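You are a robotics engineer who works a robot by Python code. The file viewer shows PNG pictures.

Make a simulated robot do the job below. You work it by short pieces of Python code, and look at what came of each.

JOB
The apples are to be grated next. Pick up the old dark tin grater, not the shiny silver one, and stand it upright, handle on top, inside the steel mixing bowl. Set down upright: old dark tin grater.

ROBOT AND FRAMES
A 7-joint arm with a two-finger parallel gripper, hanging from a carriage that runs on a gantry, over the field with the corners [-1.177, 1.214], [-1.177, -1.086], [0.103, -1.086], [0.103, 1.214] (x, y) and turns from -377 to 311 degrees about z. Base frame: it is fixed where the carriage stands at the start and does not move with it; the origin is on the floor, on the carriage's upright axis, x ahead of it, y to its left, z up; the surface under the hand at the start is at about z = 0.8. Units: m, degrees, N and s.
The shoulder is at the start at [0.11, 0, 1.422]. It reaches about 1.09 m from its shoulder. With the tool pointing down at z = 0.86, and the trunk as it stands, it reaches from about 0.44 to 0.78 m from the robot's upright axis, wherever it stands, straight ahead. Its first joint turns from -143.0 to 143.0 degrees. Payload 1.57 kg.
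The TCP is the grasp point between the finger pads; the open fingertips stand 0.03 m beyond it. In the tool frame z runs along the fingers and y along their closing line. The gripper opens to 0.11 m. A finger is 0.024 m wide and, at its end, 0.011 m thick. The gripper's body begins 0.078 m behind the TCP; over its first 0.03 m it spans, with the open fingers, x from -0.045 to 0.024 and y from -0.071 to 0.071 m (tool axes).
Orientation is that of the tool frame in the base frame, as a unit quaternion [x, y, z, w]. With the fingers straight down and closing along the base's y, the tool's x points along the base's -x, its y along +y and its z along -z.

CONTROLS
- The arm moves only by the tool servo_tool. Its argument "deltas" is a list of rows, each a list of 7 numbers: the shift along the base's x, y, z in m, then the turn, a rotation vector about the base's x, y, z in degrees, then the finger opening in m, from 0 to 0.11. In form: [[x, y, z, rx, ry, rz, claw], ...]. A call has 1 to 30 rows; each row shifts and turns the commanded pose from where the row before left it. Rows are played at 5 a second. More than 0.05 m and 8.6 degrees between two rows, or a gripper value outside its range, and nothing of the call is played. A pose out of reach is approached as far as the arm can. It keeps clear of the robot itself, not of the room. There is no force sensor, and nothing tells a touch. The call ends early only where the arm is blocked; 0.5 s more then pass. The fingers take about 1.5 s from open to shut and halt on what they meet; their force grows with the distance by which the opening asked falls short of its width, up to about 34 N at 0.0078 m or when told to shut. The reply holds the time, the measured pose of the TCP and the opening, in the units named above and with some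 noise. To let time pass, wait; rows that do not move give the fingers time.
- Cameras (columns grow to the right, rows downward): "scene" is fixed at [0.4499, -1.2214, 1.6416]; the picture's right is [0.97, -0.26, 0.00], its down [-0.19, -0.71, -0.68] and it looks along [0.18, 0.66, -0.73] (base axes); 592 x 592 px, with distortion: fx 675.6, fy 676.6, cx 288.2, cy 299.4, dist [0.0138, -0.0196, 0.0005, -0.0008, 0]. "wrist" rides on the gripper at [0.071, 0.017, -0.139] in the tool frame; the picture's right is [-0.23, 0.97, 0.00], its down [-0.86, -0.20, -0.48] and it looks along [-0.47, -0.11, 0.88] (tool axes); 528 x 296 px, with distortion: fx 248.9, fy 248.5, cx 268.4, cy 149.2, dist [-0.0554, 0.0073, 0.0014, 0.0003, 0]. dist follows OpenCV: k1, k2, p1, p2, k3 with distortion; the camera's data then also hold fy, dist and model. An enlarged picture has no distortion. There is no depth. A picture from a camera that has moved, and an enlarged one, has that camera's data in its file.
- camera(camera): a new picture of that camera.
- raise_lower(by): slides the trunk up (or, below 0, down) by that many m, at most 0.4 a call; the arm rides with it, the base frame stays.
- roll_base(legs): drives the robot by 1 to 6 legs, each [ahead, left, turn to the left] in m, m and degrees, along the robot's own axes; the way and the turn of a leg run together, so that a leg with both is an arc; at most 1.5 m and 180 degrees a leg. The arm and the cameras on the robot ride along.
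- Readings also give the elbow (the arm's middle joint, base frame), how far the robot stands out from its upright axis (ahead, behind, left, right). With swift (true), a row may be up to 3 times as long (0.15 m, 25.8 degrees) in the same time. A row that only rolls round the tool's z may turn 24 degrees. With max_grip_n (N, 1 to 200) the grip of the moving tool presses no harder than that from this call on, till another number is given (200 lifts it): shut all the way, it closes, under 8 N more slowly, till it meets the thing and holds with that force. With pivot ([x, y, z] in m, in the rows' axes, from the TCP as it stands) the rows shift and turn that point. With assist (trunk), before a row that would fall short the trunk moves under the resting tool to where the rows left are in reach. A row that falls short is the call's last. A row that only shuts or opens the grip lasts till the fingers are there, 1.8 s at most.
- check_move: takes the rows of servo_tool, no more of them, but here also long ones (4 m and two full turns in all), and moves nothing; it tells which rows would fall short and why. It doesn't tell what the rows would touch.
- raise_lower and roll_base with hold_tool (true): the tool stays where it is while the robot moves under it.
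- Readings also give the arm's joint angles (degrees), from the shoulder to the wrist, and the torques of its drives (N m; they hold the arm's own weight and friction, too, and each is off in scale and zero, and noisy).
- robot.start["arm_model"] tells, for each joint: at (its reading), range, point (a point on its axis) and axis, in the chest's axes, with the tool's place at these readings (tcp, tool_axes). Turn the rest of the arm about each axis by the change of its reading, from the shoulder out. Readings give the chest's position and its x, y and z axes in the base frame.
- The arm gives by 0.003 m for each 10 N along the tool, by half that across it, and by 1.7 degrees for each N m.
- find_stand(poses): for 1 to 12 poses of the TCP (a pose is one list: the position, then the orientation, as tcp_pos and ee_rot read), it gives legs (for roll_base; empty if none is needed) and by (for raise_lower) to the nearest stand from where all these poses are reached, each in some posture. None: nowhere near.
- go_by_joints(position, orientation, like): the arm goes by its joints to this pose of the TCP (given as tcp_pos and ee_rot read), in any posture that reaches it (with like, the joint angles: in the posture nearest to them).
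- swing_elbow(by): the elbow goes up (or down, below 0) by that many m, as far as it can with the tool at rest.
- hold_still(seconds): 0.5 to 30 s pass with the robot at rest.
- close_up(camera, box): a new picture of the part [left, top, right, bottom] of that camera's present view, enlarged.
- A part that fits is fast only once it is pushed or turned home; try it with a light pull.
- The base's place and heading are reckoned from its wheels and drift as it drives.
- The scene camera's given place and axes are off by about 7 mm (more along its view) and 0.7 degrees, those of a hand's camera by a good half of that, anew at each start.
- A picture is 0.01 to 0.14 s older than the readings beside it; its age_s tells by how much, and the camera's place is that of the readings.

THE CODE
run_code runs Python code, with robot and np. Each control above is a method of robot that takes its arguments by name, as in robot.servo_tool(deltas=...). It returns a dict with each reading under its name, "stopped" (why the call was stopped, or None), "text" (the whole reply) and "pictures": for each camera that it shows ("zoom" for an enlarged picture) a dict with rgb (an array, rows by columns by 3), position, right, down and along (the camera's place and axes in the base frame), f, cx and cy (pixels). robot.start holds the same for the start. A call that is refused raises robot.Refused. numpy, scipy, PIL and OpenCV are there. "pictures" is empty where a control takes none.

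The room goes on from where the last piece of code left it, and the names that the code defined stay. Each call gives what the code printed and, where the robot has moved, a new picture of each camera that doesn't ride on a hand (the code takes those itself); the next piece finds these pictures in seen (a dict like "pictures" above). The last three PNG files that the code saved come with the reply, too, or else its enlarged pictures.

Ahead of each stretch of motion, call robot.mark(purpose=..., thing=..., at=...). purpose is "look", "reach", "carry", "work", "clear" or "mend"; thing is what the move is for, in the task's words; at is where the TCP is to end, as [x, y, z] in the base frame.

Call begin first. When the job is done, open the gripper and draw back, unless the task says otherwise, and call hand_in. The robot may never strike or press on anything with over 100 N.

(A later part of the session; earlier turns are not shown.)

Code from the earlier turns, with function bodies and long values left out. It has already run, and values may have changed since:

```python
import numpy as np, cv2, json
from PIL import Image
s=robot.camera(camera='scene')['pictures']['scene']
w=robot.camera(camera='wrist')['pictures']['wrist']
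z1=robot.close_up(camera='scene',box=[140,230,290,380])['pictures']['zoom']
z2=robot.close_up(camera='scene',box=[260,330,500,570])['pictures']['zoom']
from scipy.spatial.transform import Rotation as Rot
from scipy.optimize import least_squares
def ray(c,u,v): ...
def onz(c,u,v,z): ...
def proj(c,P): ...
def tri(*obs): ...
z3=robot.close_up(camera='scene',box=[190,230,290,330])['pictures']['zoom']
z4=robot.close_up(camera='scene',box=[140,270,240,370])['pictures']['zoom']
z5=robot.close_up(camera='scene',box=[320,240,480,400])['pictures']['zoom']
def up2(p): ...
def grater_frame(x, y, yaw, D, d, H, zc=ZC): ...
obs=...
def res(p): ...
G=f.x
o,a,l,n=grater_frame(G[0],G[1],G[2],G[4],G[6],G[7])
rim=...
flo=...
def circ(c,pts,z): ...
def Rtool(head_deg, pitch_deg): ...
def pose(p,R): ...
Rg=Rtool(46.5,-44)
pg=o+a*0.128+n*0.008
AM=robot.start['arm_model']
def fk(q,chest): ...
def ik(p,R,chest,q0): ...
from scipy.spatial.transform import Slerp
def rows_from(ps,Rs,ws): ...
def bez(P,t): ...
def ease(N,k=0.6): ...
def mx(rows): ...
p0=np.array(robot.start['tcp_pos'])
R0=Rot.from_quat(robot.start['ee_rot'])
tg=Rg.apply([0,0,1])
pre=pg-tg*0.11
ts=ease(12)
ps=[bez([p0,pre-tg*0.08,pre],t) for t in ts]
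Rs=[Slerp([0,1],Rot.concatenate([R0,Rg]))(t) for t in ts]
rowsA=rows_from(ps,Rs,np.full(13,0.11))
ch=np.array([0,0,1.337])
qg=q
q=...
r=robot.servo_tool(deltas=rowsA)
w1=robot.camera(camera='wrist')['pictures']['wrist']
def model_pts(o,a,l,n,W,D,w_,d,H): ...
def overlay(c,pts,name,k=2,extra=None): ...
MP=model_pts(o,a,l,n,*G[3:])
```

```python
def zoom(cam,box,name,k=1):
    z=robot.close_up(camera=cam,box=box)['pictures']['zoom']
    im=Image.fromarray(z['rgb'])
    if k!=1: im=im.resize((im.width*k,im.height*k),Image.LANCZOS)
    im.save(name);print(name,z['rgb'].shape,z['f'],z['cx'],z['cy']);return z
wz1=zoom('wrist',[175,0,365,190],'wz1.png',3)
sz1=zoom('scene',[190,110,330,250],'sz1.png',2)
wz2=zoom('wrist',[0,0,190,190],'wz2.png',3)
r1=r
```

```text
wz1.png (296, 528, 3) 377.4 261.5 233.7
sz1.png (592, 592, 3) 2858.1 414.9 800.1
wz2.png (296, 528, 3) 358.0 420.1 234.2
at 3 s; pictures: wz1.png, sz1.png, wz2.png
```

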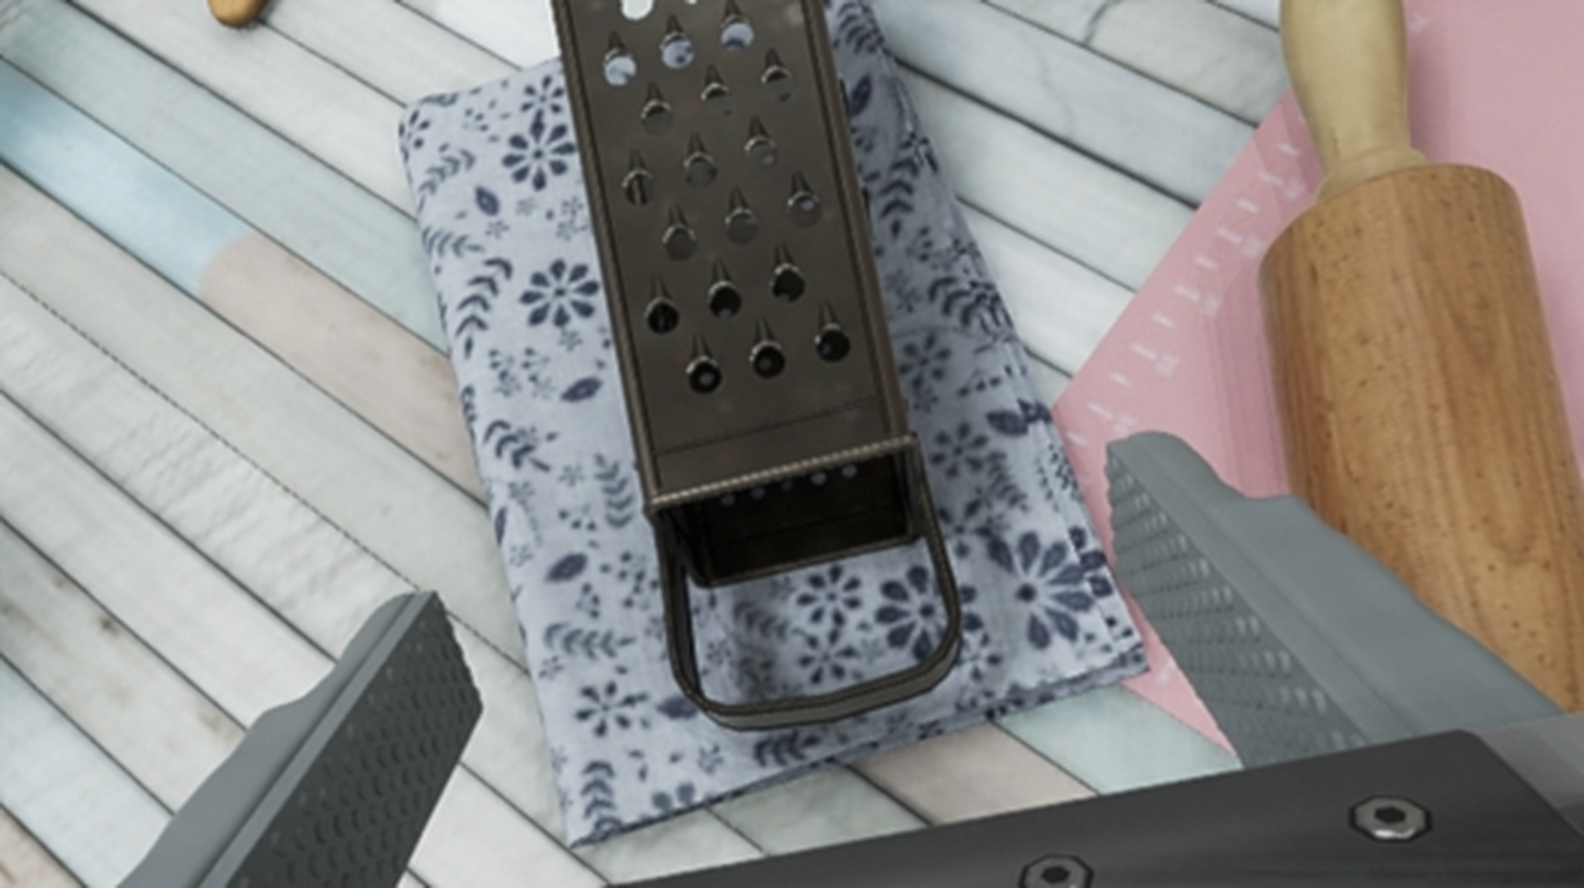

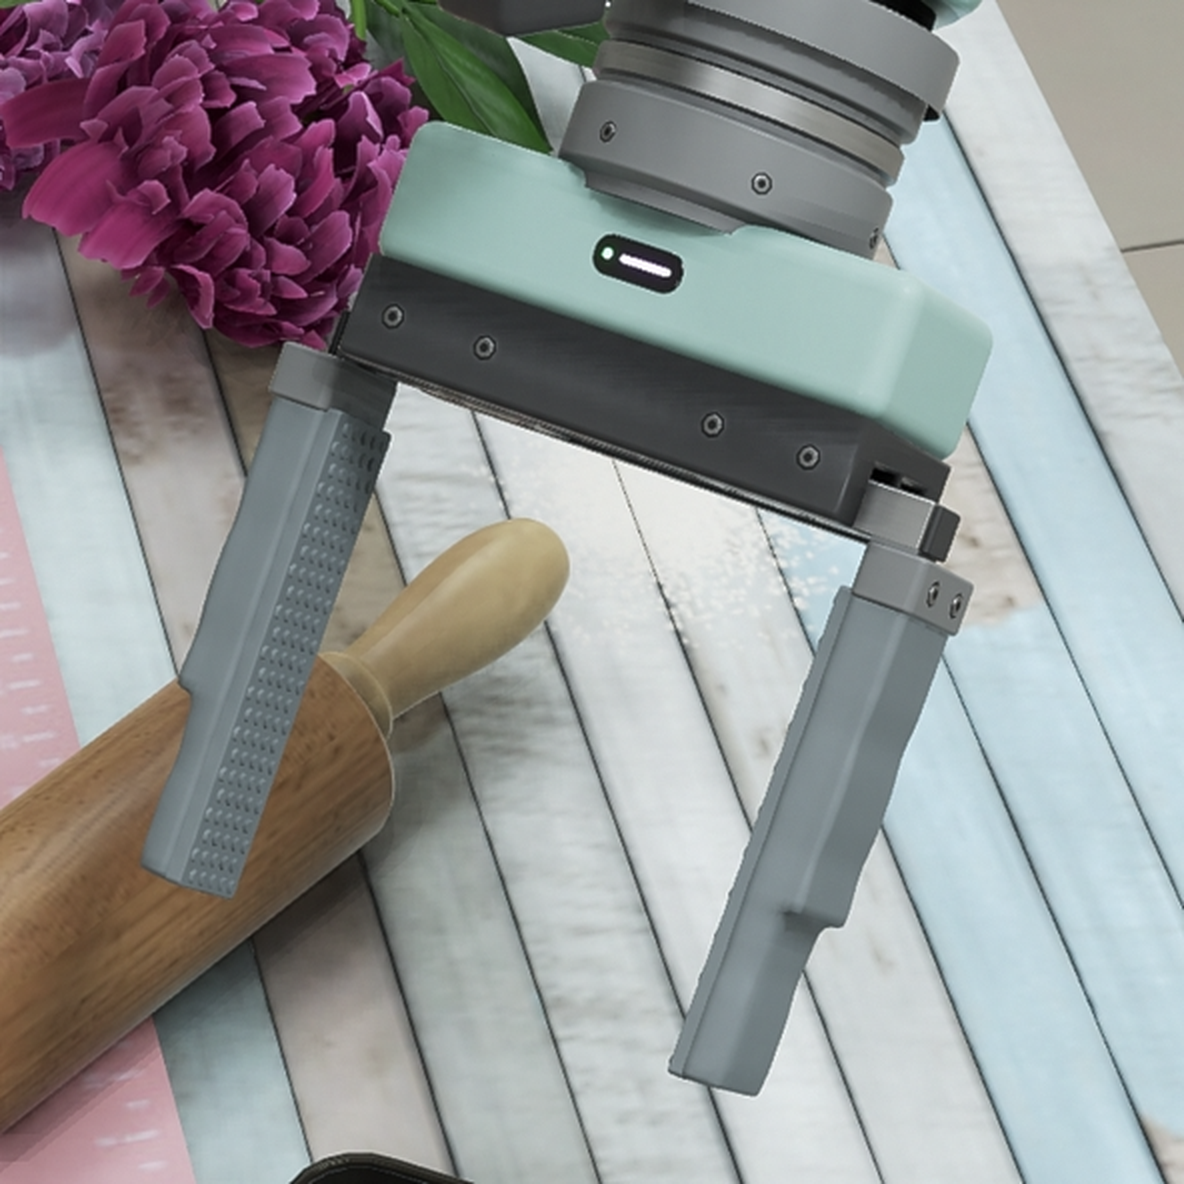

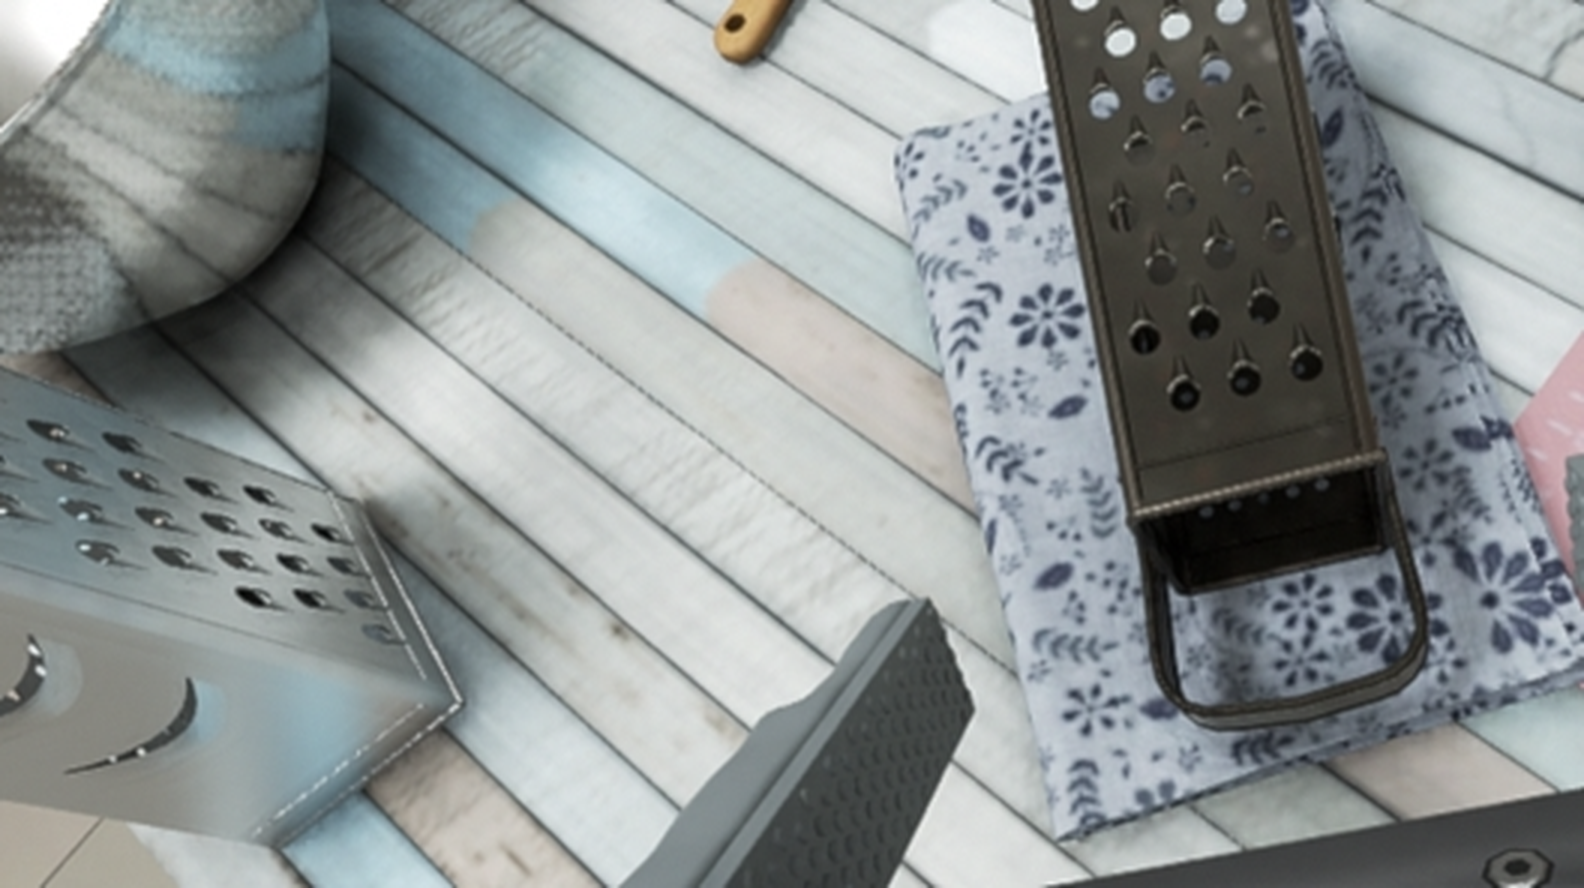

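```python
def upk(p,k): return ((p[0]+0.5)/k-0.5,(p[1]+0.5)/k-0.5)
def tool(r): return np.array(r['tcp_pos']),Rot.from_quat(r['ee_rot'])
def adj(c,x,T=None):
    c=dict(c);dp,dr=np.array(x[:3]),np.array(x[3:6])
    if T is not None: dp=T[1].apply(dp);dr=T[1].apply(dr)
    Rr=Rot.from_rotvec(dr);c['position']=c['position']+dp
    for k in('right','down','along'):c[k]=Rr.apply(c[k])
    return c
T0=(p0,R0)
Mw=np.array([w['right'],w['down'],w['along']]).T;Mc=R0.inv().as_matrix()@Mw
def tool_from_cam(c,r):
    return np.array(r['tcp_pos']),Rot.from_matrix(np.array([c['right'],c['down'],c['along']]).T@Mc.T)
T1=tool_from_cam(w1,r1);print(T1[1].as_quat())
S=lambda c,p,k=1:('s',c,upk(p,k),None)
W=lambda c,p,k,T:('w',c,upk(p,k),T)
pts={
'fA':[S(z4,(877,972),2),W(wz1,(538,153),3,T1)],
'fB':[S(z4,(1063,718),2),W(wz1,(559,293),3,T1)],
'l1':[S(z4,(1036,947),2),W(wz1,(486,200),3,T1)],
'l2':[S(z3,(582,1030),2),W(wz1,(581,389),3,T1)],
'l3':[S(z3,(833,797),2),W(wz1,(566,568),3,T1)],
'fC':[S(z3,(935,605),2),W(wz1,(606,706),3,T1)],
'cc':[S(z3,(1138,524),2),W(wz1,(573,845),3,T1),W(w,(329,63),2,T0)],
'tl':[S(z3,(311,265),2),W(wz1,(914,438),3,T1)],
'h1':[S(z3,(283,392),2),W(wz1,(832,345),3,T1)],
'h2':[S(z3,(371,427),2),W(wz1,(767,361),3,T1)],
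'h3':[S(z3,(459,463),2),W(wz1,(704,377),3,T1)],
'br':[S(s,(234,422)),W(wz2,(735,23),3,T1)],
'sv':[S(z5,(155,392)),W(wz2,(463,703),3,T1),W(w,(190,200),2,T0)],
'sv2':[S(z5,(216,112)),W(w,(50,288),2,T0)],
}
screws=[((393,316),(798,349)),((485,347),(655,376)),((712,424),(337,432)),((808,456),(223,450))]
toolobs=[]  # (camera, uv, tool pose, index of screw)
for i,(a_,b_) in enumerate(screws):
    toolobs+= [('s',sz1,upk(a_,2),T1,i),('w',w1,upk(b_,2),T1,i)]
def bundle():
    names=list(pts)
    X0=np.array([tri(*[(c,*uv) for _,c,uv,_ in pts[k]])[0] for k in names])
    def rs(x):
        xs,xw,sc=x[:6],x[6:12],x[12:16];X=x[16:].reshape(-1,3);r=[]
        r+=list(xs[:3]/0.006)+list(xs[3:]/np.radians(0.5))+list(xw[:3]/0.003)+list(xw[3:]/np.radians(0.3))
        for k,P in zip(names,X):
            for ty,c,uv,T in pts[k]:
                cc=adj(c,xs) if ty=='s' else adj(c,xw,T)
                sig=max(0.7,c['f']*(0.0005 if ty=='s' else 0.003))
                r+=list((proj(cc,P)[0]-uv)/sig)
        SP=[[sc[0],sc[2],sc[1]],[sc[0],sc[3],sc[1]],[sc[0],-sc[3],sc[1]],[sc[0],-sc[2],sc[1]]]
        r.append((sc[0]-0.024)/0.001)
        for ty,c,uv,T,i in toolobs:
            cc=adj(c,xs) if ty=='s' else adj(c,xw,T)
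            r+=list((proj(cc,T[0]+T[1].apply(SP[i]))[0]-uv)/(c['f']*(0.0008 if ty=='s' else 0.004)))
        return np.array(r)
    f=least_squares(rs,np.r_[np.zeros(12),0.024,-0.07,0.04,0.022,X0.ravel()],x_scale=0.01)
    print('scene',f.x[:3],np.degrees(f.x[3:6]),'wrist',f.x[6:9],np.degrees(f.x[9:12]),'screws',f.x[12:16],'cost',f.cost,np.abs(f.fun).max())
    return f,dict(zip(names,f.x[16:].reshape(-1,3)))
fb,X=bundle();xs,xw=fb.x[:6],fb.x[6:12]
for k in X:print(k,X[k])
print(fb.fun.round(1))
tips=np.array([[sx*0.012,sy*0.055,0.03] for sx in(1,-1) for sy in(1,-1)])
print('tips scene',proj(adj(sz1,xs),T1[0]+T1[1].apply(tips))*2)
print('tips wrist',proj(adj(wz1,xw,T1),T1[0]+T1[1].apply(tips))*3)
```

```text
[-0.3653  0.8528 -0.1472 -0.3429]
scene [-0.0032 -0.0019  0.0012] [-0.4156 -0.116   0.6515] wrist [-0.0014  0.0015 -0.0065] [ 0.3071  0.1544 -0.0481] screws [ 0.0242 -0.0883  0.0454  0.0249] cost 8.483022209758142 2.170602735339777
fA [ 0.4997 -0.5651  0.8075]
fB [ 0.532  -0.5287  0.8078]
l1 [ 0.5207 -0.5673  0.809 ]
l2 [ 0.5523 -0.5039  0.8076]
l3 [ 0.5951 -0.4722  0.8103]
fC [ 0.6177 -0.4395  0.8107]
cc [ 0.6511 -0.4256  0.8051]
tl [ 0.5371 -0.4001  0.8607]
h1 [ 0.5289 -0.4264  0.8626]
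h2 [ 0.5394 -0.4361  0.8626]
h3 [ 0.5497 -0.4457  0.8623]
br [ 0.504  -0.6983  0.81  ]
sv [ 0.7292 -0.607   0.8028]
sv2 [ 0.7385 -0.6072  0.9705]
[-0.5 -0.3  0.2 -0.8 -0.2  1.3 -0.5  0.5 -2.2  1.   0.5 -0.2 -0.  -0.
 -0.1  0.1  0.3  0.   0.5 -0.4 -0.  -0.  -0.   0.   0.1  0.   0.1 -0.1
  0.2 -0.   0.2 -0.2  0.2 -0.   0.2 -0.2 -0.5  0.1  0.1  1.1 -1.2  0.2
 -0.3 -0.1 -0.3  0.3  0.3  0.1  0.3 -0.2  0.1  0.   0.1 -0.1 -0.1 -0.
 -0.1  0.1 -0.9 -0.  -0.7  0.6  0.3 -0.1  0.  -0.4  0.3 -0.4  0.2 -0.1
 -0.1 -0.5  0.2 -0.  -0.   0.2 -0.  -0.2 -0.  -0.2 -0.2 -0.2  0.  -0.2
 -0.1 -0.3  0.1  0.3  0.5]
tips scene [[ 178.1703  892.1294]
 [ 661.3932 1078.1185]
 [ 232.8092  906.3096]
 [ 708.0125 1088.9903]]
tips wrist [[1100.7197  440.7191]
 [ 442.6455  586.8034]
 [1114.7664  579.1894]
 [ 492.2062  708.6263]]
at 3 s; pictures: none, as the robot has not moved
```

```python
obs2=[(adj(c,xs),uv,k) for c,uv,k in obs]+[(adj(wz1,xw,T1),upk(p,3),k) for p,k in(((917,438),(1,1,1)),((648,505),(1,-1,1)),((698,588),(1,-1,-1)),((918,542),(1,1,-1)))]
def res2(p):
    x,y,yaw,W_,D,w_,d,H,zc=p
    o,a,l,n=grater_frame(x,y,yaw,D,d,H,zc);r=[]
    for c,uv,(t,sl,sn) in obs2:
        P=o+a*H*t+l*sl*(W_ if t==0 else w_)/2+n*sn*(D if t==0 else d)/2
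        r+=list((proj(c,P)[0]-uv)/(2 if c['f']>1000 else 1))
    r.append((zc-0.808)/0.001)
    return r
f=least_squares(res2,[*G,0.808]);G2=f.x;print(G2,np.degrees(G2[2]),np.array(f.fun).round(1))
o,a,l,n=grater_frame(G2[0],G2[1],G2[2],G2[4],G2[6],G2[7],G2[8]);print(o,a,l,n)
MP=model_pts(o,a,l,n,*G2[3:8])
overlay(adj(wz1,xw,T1),MP,'o1.png',2);overlay(adj(z1,xs),MP,'o2.png',2)
print('floor',circ(adj(z2,xs),flo,0.803))
for z in(0.89,0.9):print(z,circ(adj(z2,xs),rim,z))
print('hole dir',np.degrees(np.arctan2(*(X['h1']-X['h3'])[1::-1]))-90)
```

```text
[ 0.449  -0.5379  0.8227  0.0654  0.0624  0.0585  0.0544  0.1609  0.8065] 47.13622058624178 [-0.4  0.5 -1.1 -0.4  1.2  0.3  0.4 -0.4  0.7  0.2 -0.3  0.1 -1.  -1.
 -1.1  0.9 -2.2  0.2  0.8  0.2  2.1 -1.6 -1.5]
[ 0.449  -0.5379  0.8377] [ 0.68    0.7327 -0.0248] [-0.733   0.6803  0.    ] [0.0169 0.0182 0.9997]
floor (array([ 0.6624, -0.8551,  0.0483]), np.float64(0.0010190214963386526))
0.89 (array([ 0.6633, -0.8501,  0.1208]), np.float64(0.0012455013713228713))
0.9 (array([ 0.6604, -0.8551,  0.1192]), np.float64(0.0012289561396656018))
hole dir 47.15729973680678
at 3 s; pictures: o1.png, o2.png
```

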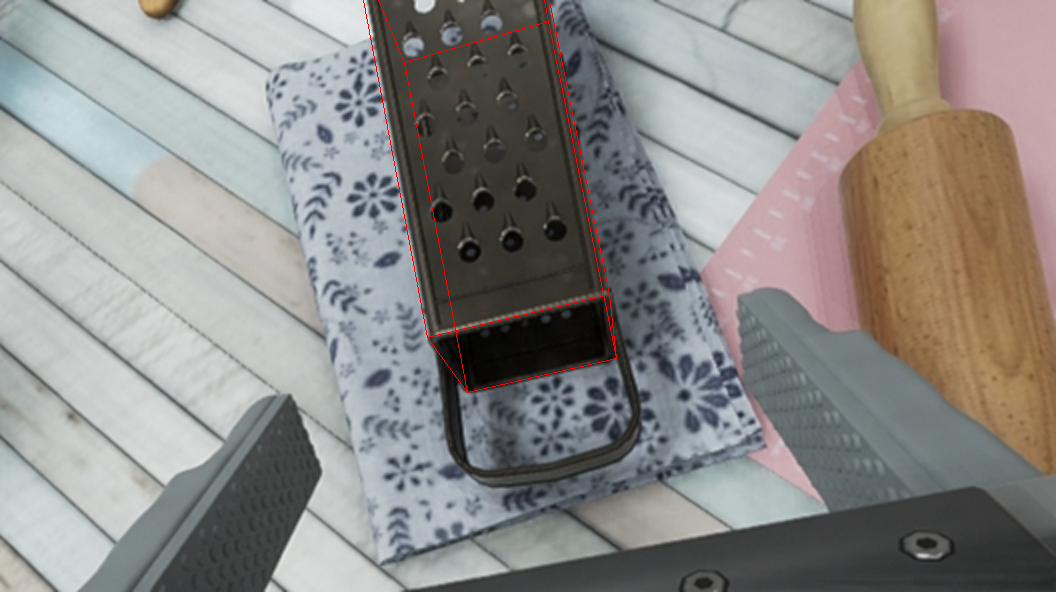

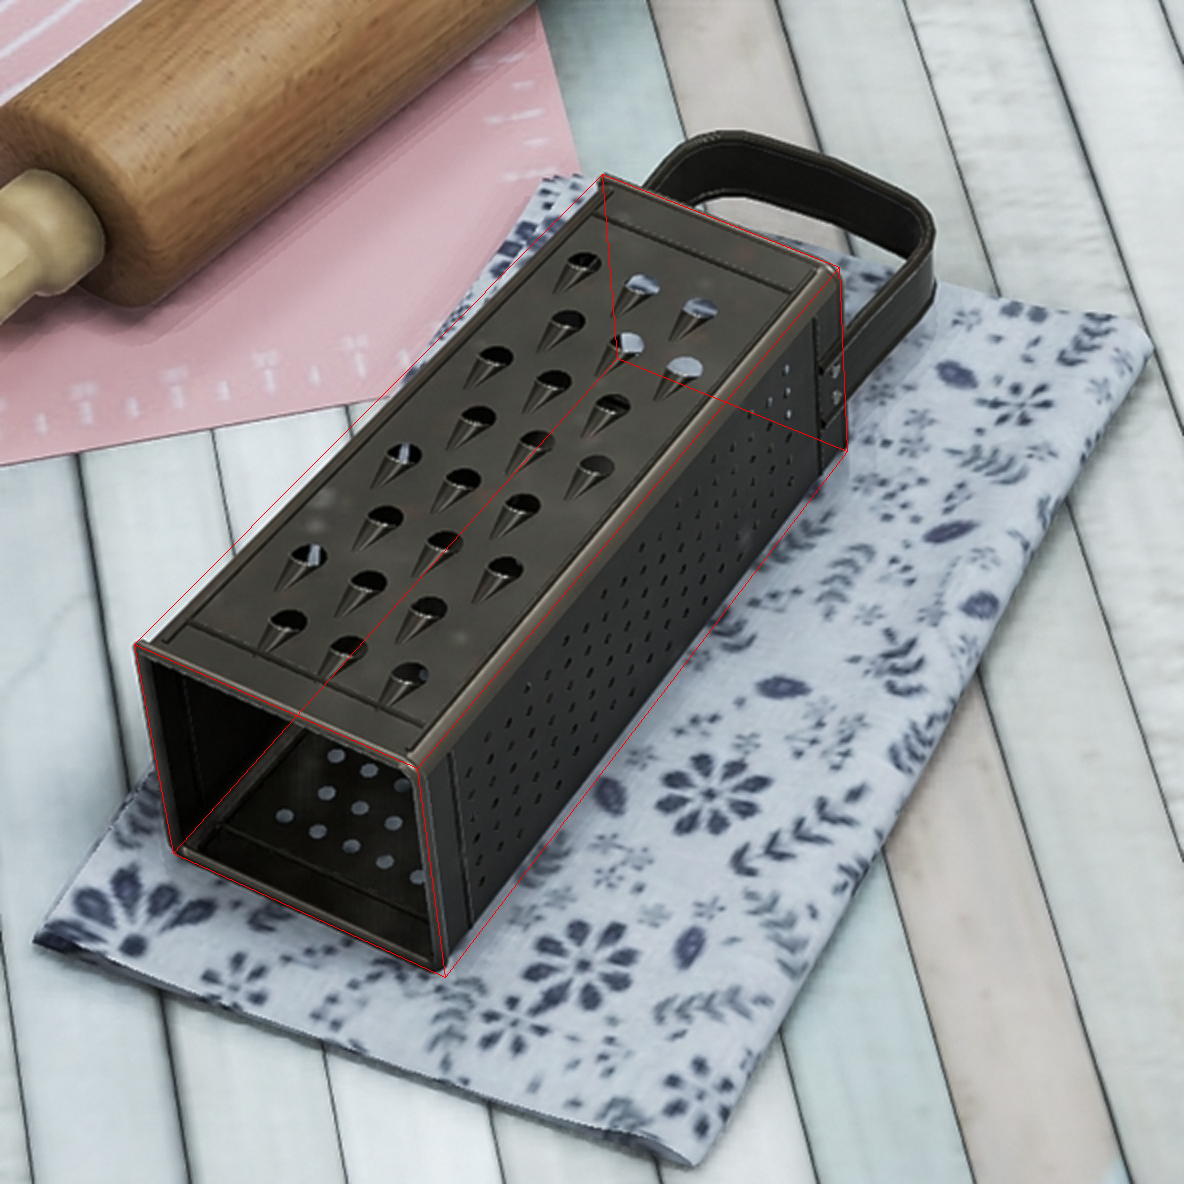

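```python
Rg2=Rtool(47.1,-44);pg2=o+a*0.120;pg2[2]=0.846;print(pg2)
ts=ease(7,0.8)
ps=[bez([pre,pg2-tg*0.05,pg2],t) for t in ts];Rs=[Slerp([0,1],Rot.concatenate([Rg,Rg2]))(t) for t in ts]
rowsB=rows_from(ps,Rs,np.linspace(0.11,0.09,8));print(mx(rowsB))
robot.mark(purpose='reach',thing='old dark tin grater',at=[float(x) for x in pg2])
r=robot.servo_tool(deltas=rowsB+[[0,0,0,0,0,0,0.0]],max_grip_n=30);print(r['text']);r2=r
w2=robot.camera(camera='wrist')['pictures']['wrist'];T2=tool_from_cam(w2,r2)
overlay(adj(w2,xw,T2),MP,'w2.png')
zg=robot.close_up(camera='scene',box=[140,200,300,360])['pictures']['zoom'];overlay(adj(zg,xs),MP,'zg.png',2)
```

```text
[ 0.5306 -0.45    0.846 ]
(np.float64(0.026), np.float64(0.1))
time_s: 5.7
tcp_pos: [0.5306, -0.4481, 0.8463]
ee_rot: [-0.369, 0.85, -0.149, -0.345]
width: 0.0625
joint angles: [19.5, 29.3, 5.2, -7.6, -44.1, -25.0, -58.2]
joint torques: [0.36, 18.47, 1.47, 2.81, -1.17, -0.56, -0.15]
elbow: [0.532, -0.2029, 1.1817]
joints allow a turn about the tool's z of: [250.0, -120.0]
trunk travel left (down, up): [-0.275, 0.32]
robot x, y, heading: [0.0011, -0.0032, -0.1]
stands out: [0.699, 0.14, 0.1, 0.5]
chest position: [-0.0004, -0.0015, 1.3395]
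chest axes: [[1.0, 0.0, 0.0], [0.0, 1.0, 0.0], [0.0, 0.0, 1.0]]
at 7 s; pictures: scene, w2.png, zg.png
```

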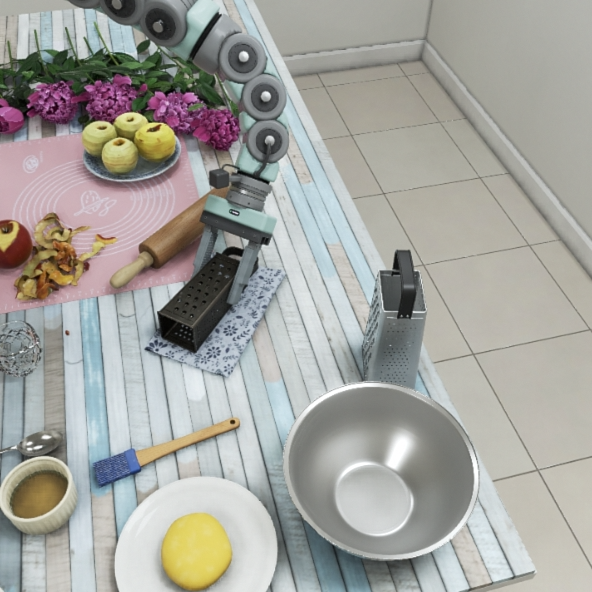

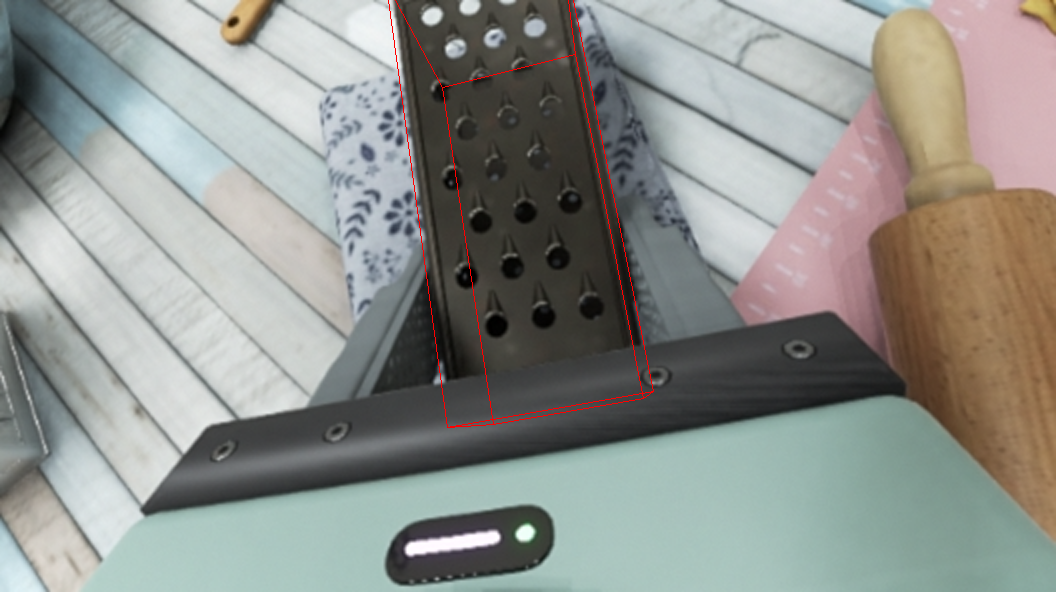

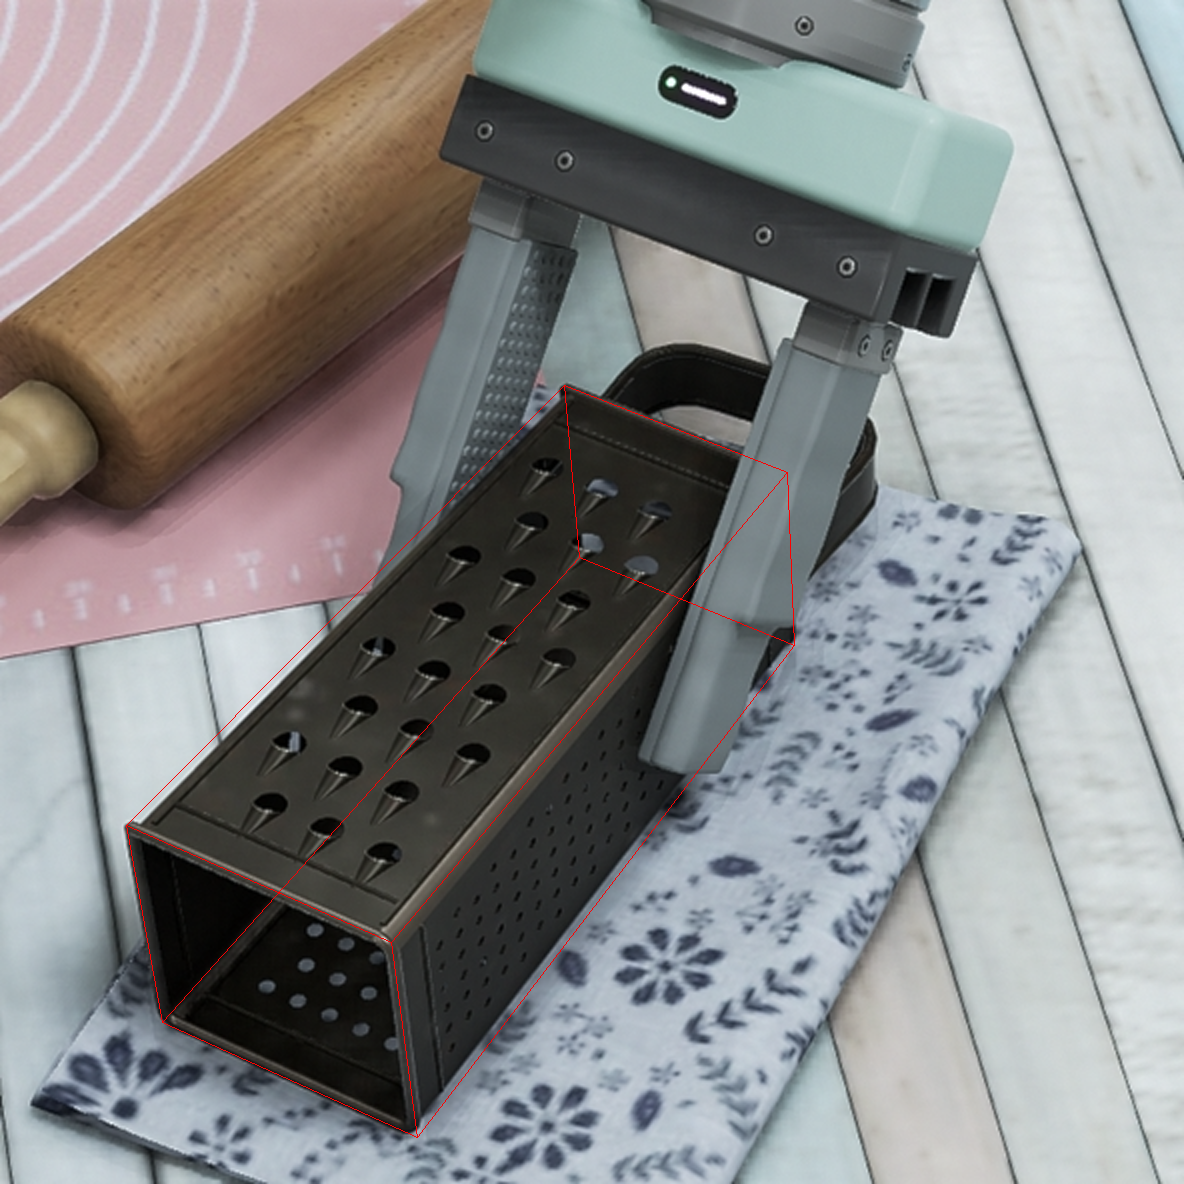

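```python
Rinv=T2[1].inv()
MPt=Rinv.apply(MP-T2[0]);ot=Rinv.apply(o-T2[0]);at_=Rinv.apply(a);print(ot,at_)
end=np.array([0.595,-0.64,1.06]);hd=-30
ts=ease(22,0.7);ps=[];Rs=[]
for t in ts:
    ps.append(bez([pg2,pg2+[0,0,0.17],end+[-0.03,0.08,0],end],t));s_=np.clip((t-0.08)/0.92,0,1)
    Rs.append(Rtool(47.1+(hd-47.1)*s_,-44+91.4*s_))
rowsC=rows_from(ps,Rs,np.zeros(23));print(mx(rowsC))
print([round(float((p+R.apply(MPt))[:,2].min()),3) for p,R in zip(ps,Rs)])
ck=robot.check_move(deltas=rowsC)['text'];print(ck)
if 'every row' in ck:
    robot.mark(purpose='carry',thing='old dark tin grater',at=[0.662,-0.853,0.925])
    r=robot.servo_tool(deltas=rowsC);print(r['text']);r3=r
    w3=robot.camera(camera='wrist')['pictures']['wrist'];T3=tool_from_cam(w3,r3)
    M3=T3[0]+T3[1].apply(MPt)
    overlay(adj(w3,xw,T3),M3,'w3.png')
    uv=proj(adj(s,xs),M3).mean(0)
    z6=robot.close_up(camera='scene',box=[int(uv[0]-100),int(uv[1]-120),int(uv[0]+100),int(uv[1]+80)])['pictures']['zoom'];overlay(adj(z6,xs),M3,'z6.png',2)
```

```text
[ 0.0813 -0.0011  0.0905] [-0.7361 -0.0009 -0.6769]
(np.float64(0.02), np.float64(8.2))
[0.806, 0.815, 0.827, 0.841, 0.852, 0.861, 0.87, 0.879, 0.887, 0.894, 0.9, 0.906, 0.911, 0.915, 0.919, 0.922, 0.925, 0.928, 0.931, 0.934, 0.936, 0.938, 0.939]
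every row is in reach
time_s: 11.7
tcp_pos: [0.5952, -0.6392, 1.0606]
ee_rot: [0.238, 0.884, -0.103, 0.388]
width: 0.0625
joint angles: [11.2, 30.8, 33.8, -0.4, 37.3, -20.2, -59.6]
joint torques: [-0.02, 15.34, 0.77, 8.34, 1.41, 1.06, -0.1]
elbow: [0.3585, -0.3303, 1.2692]
joints allow a turn about the tool's z of: [240.0, -140.0]
trunk travel left (down, up): [-0.275, 0.32]
robot x, y, heading: [0.0011, -0.0032, -0.1]
stands out: [0.641, 0.14, 0.1, 0.691]
chest position: [0.0003, -0.0001, 1.3512]
chest axes: [[1.0, 0.0, -0.0001], [0.0, 1.0, 0.0001], [0.0001, -0.0001, 1.0]]
at 12 s; pictures: scene, w3.png, z6.png
```

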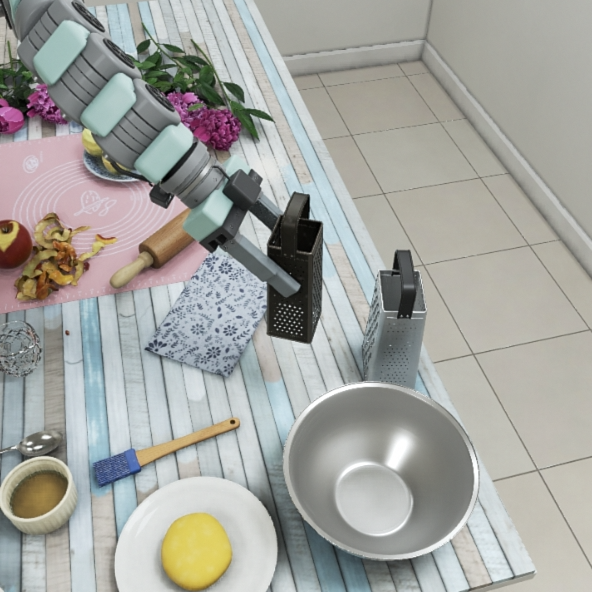

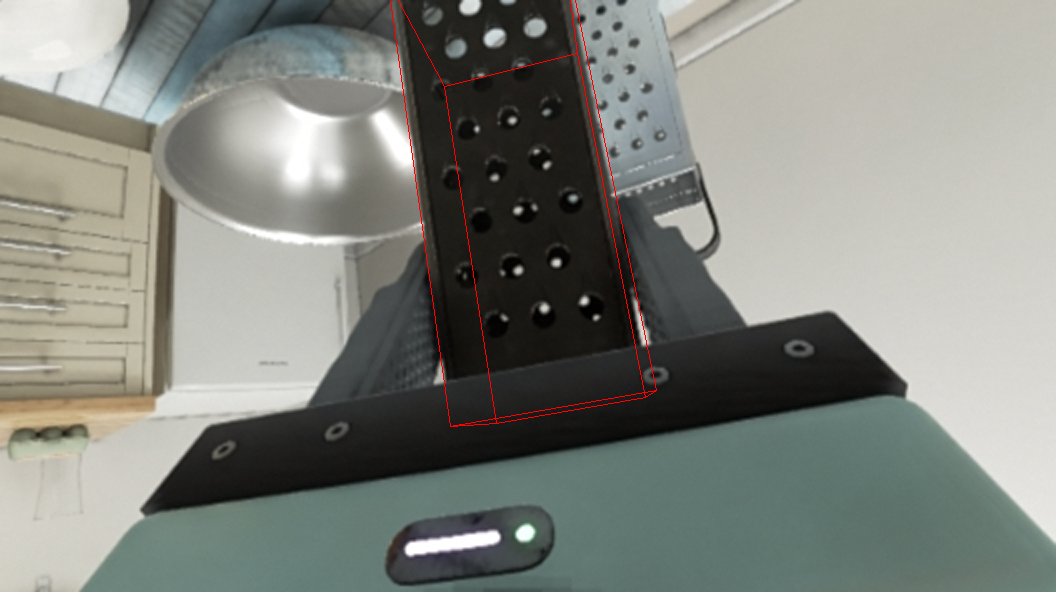

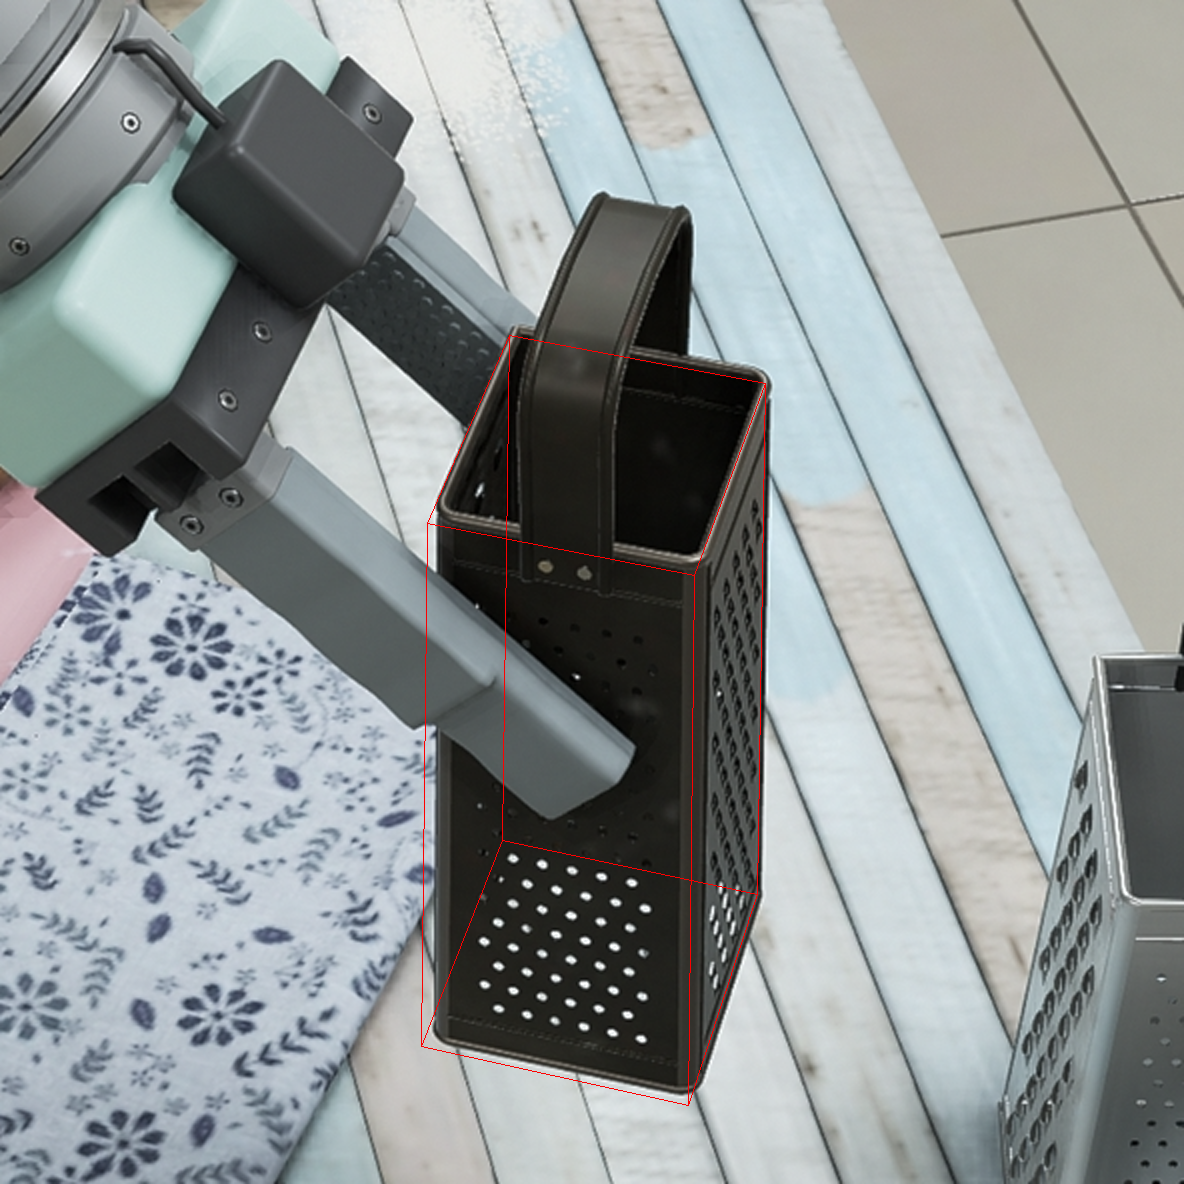

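```python
wz3=robot.close_up(camera='wrist',box=[50,0,270,130])['pictures']['zoom']
def ring(c,rad,z,N=60):
    t=np.linspace(0,2*np.pi,N,endpoint=False);return np.c_[c[0]+rad*np.cos(t),c[1]+rad*np.sin(t),np.full(N,z)]
Bc=np.array([0.662,-0.853])
overlay(adj(wz3,xw,T3),M3,'wz3.png',3,extra=np.r_[ring(Bc,0.120,0.896),ring(Bc,0.048,0.803,30)])
z7=robot.close_up(camera='scene',box=[270,365,490,585])['pictures']['zoom']
overlay(adj(z7,xs),M3,'z7.png',2,extra=np.r_[ring(Bc,0.120,0.896),ring(Bc,0.048,0.803,30)])
```

```text
at 12 s; pictures: wz3.png, z7.png
```

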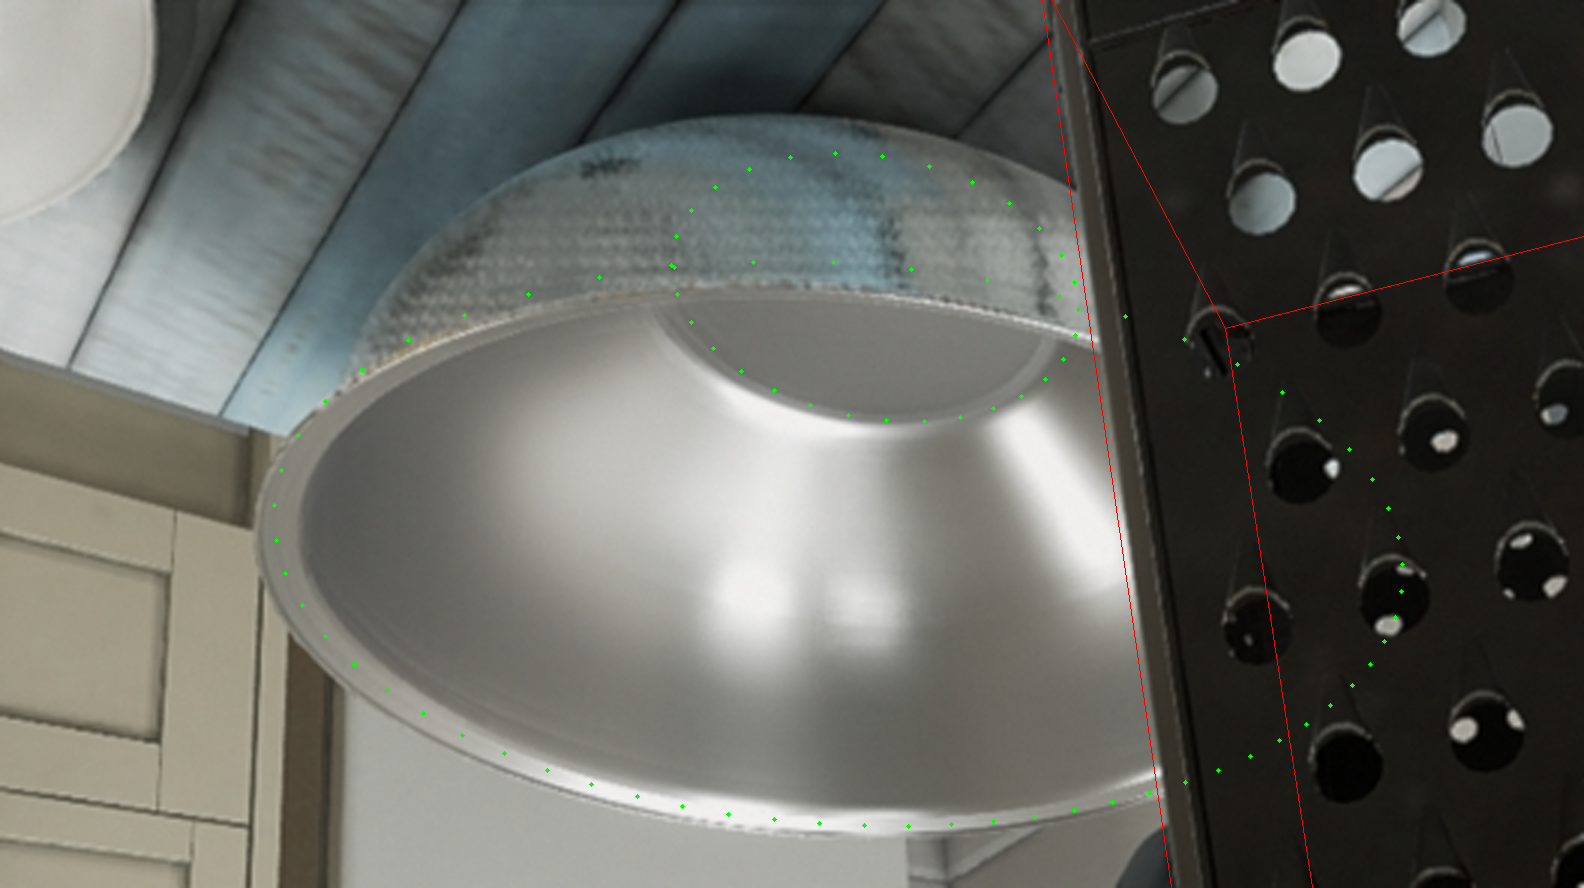

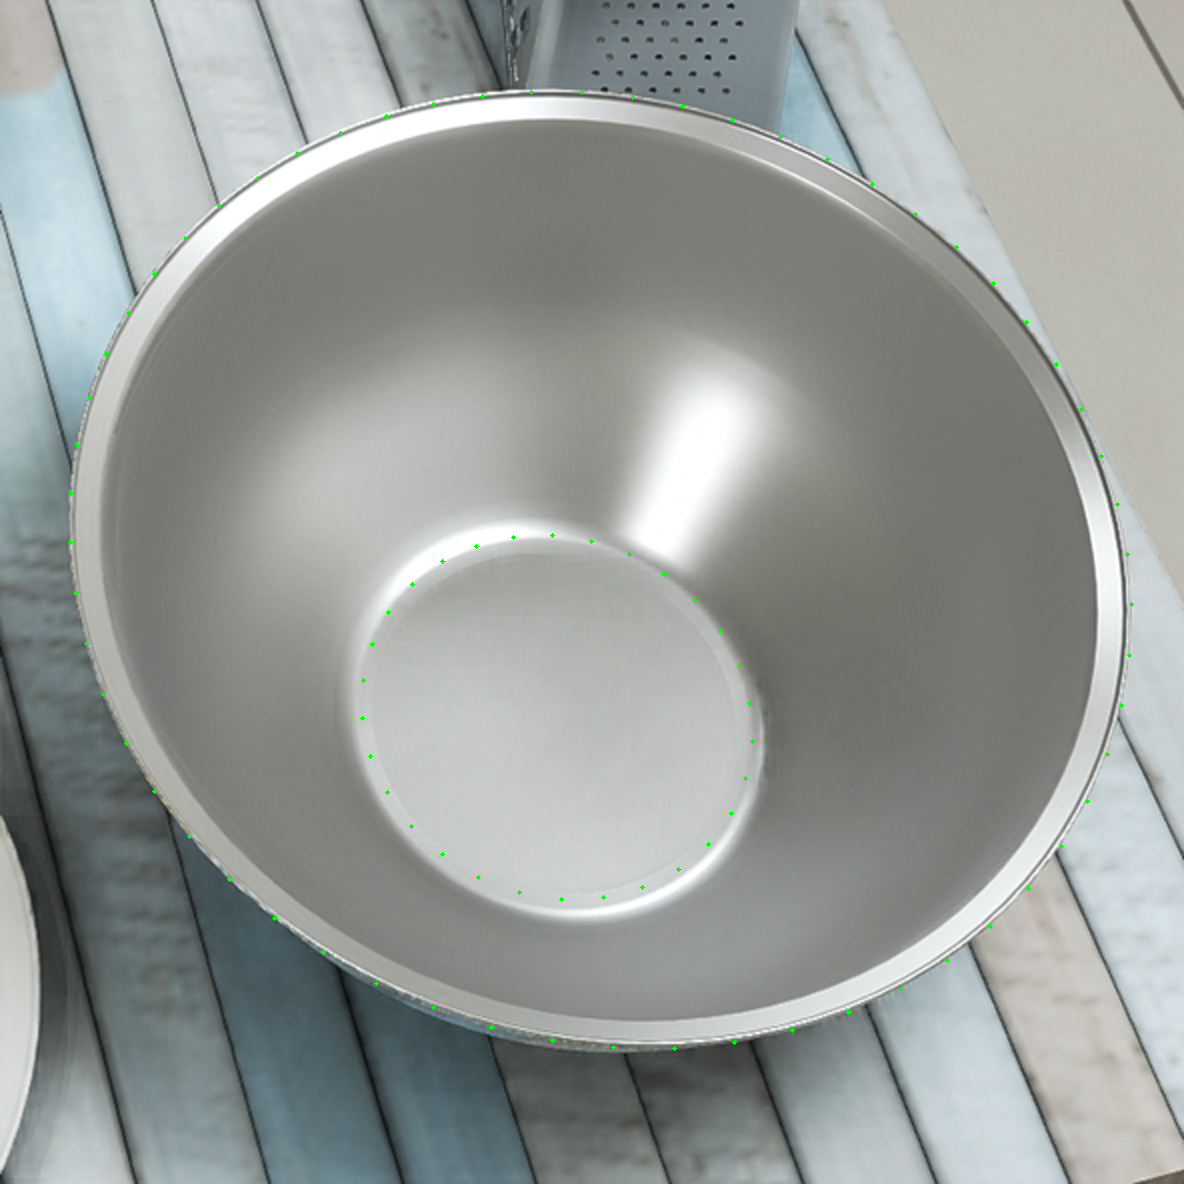

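```python
robot.mark(purpose='carry',thing='old dark tin grater',at=[0.657,-0.853,0.925])
foot=T3[0]+T3[1].apply(ot);print('foot',foot,T3[1].apply(at_))
dxy=np.array([0.660,-0.856])-foot[:2];print(dxy)
r=robot.roll_base(legs=[[float(dxy[0]),float(dxy[1]),0]]);print(r['text']);r4=r
w4=robot.camera(camera='wrist')['pictures']['wrist'];T4=tool_from_cam(w4,r4)
M4=T4[0]+T4[1].apply(MPt);print('foot',T4[0]+T4[1].apply(ot),T4[1].apply(at_))
overlay(adj(w4,xw,T4),M4,'w4.png',3,extra=np.r_[ring(Bc,0.120,0.896),ring(Bc,0.048,0.803,30)])
z8=robot.close_up(camera='scene',box=[300,280,510,490])['pictures']['zoom'];overlay(adj(z8,xs),M4,'z8.png',2)
```

```text
foot [ 0.6048 -0.6456  0.9395] [-0.0016 -0.0038  1.    ]
[ 0.0552 -0.2104]
time_s: 13.5
tcp_pos: [0.6507, -0.8498, 1.0592]
ee_rot: [0.237, 0.885, -0.102, 0.388]
width: 0.0625
joint angles: [11.5, 30.8, 33.6, -0.4, 37.3, -20.2, -59.6]
joint torques: [0.28, 15.74, 0.36, 7.94, 1.42, 1.0, -0.08]
elbow: [0.4149, -0.5413, 1.269]
trunk travel left (down, up): [-0.289, 0.306]
robot x, y, heading: [0.0499, -0.2078, 0.4]
stands out: [0.642, 0.14, 0.1, 0.691]
chest position: [0.0542, -0.2114, 1.3518]
chest axes: [[1.0, 0.0016, -0.0001], [-0.0016, 1.0, 0.0002], [0.0001, -0.0002, 1.0]]
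foot [ 0.66   -0.8561  0.9381] [ 0.0006 -0.0041  1.    ]
at 14 s; pictures: scene, w4.png, z8.png
```

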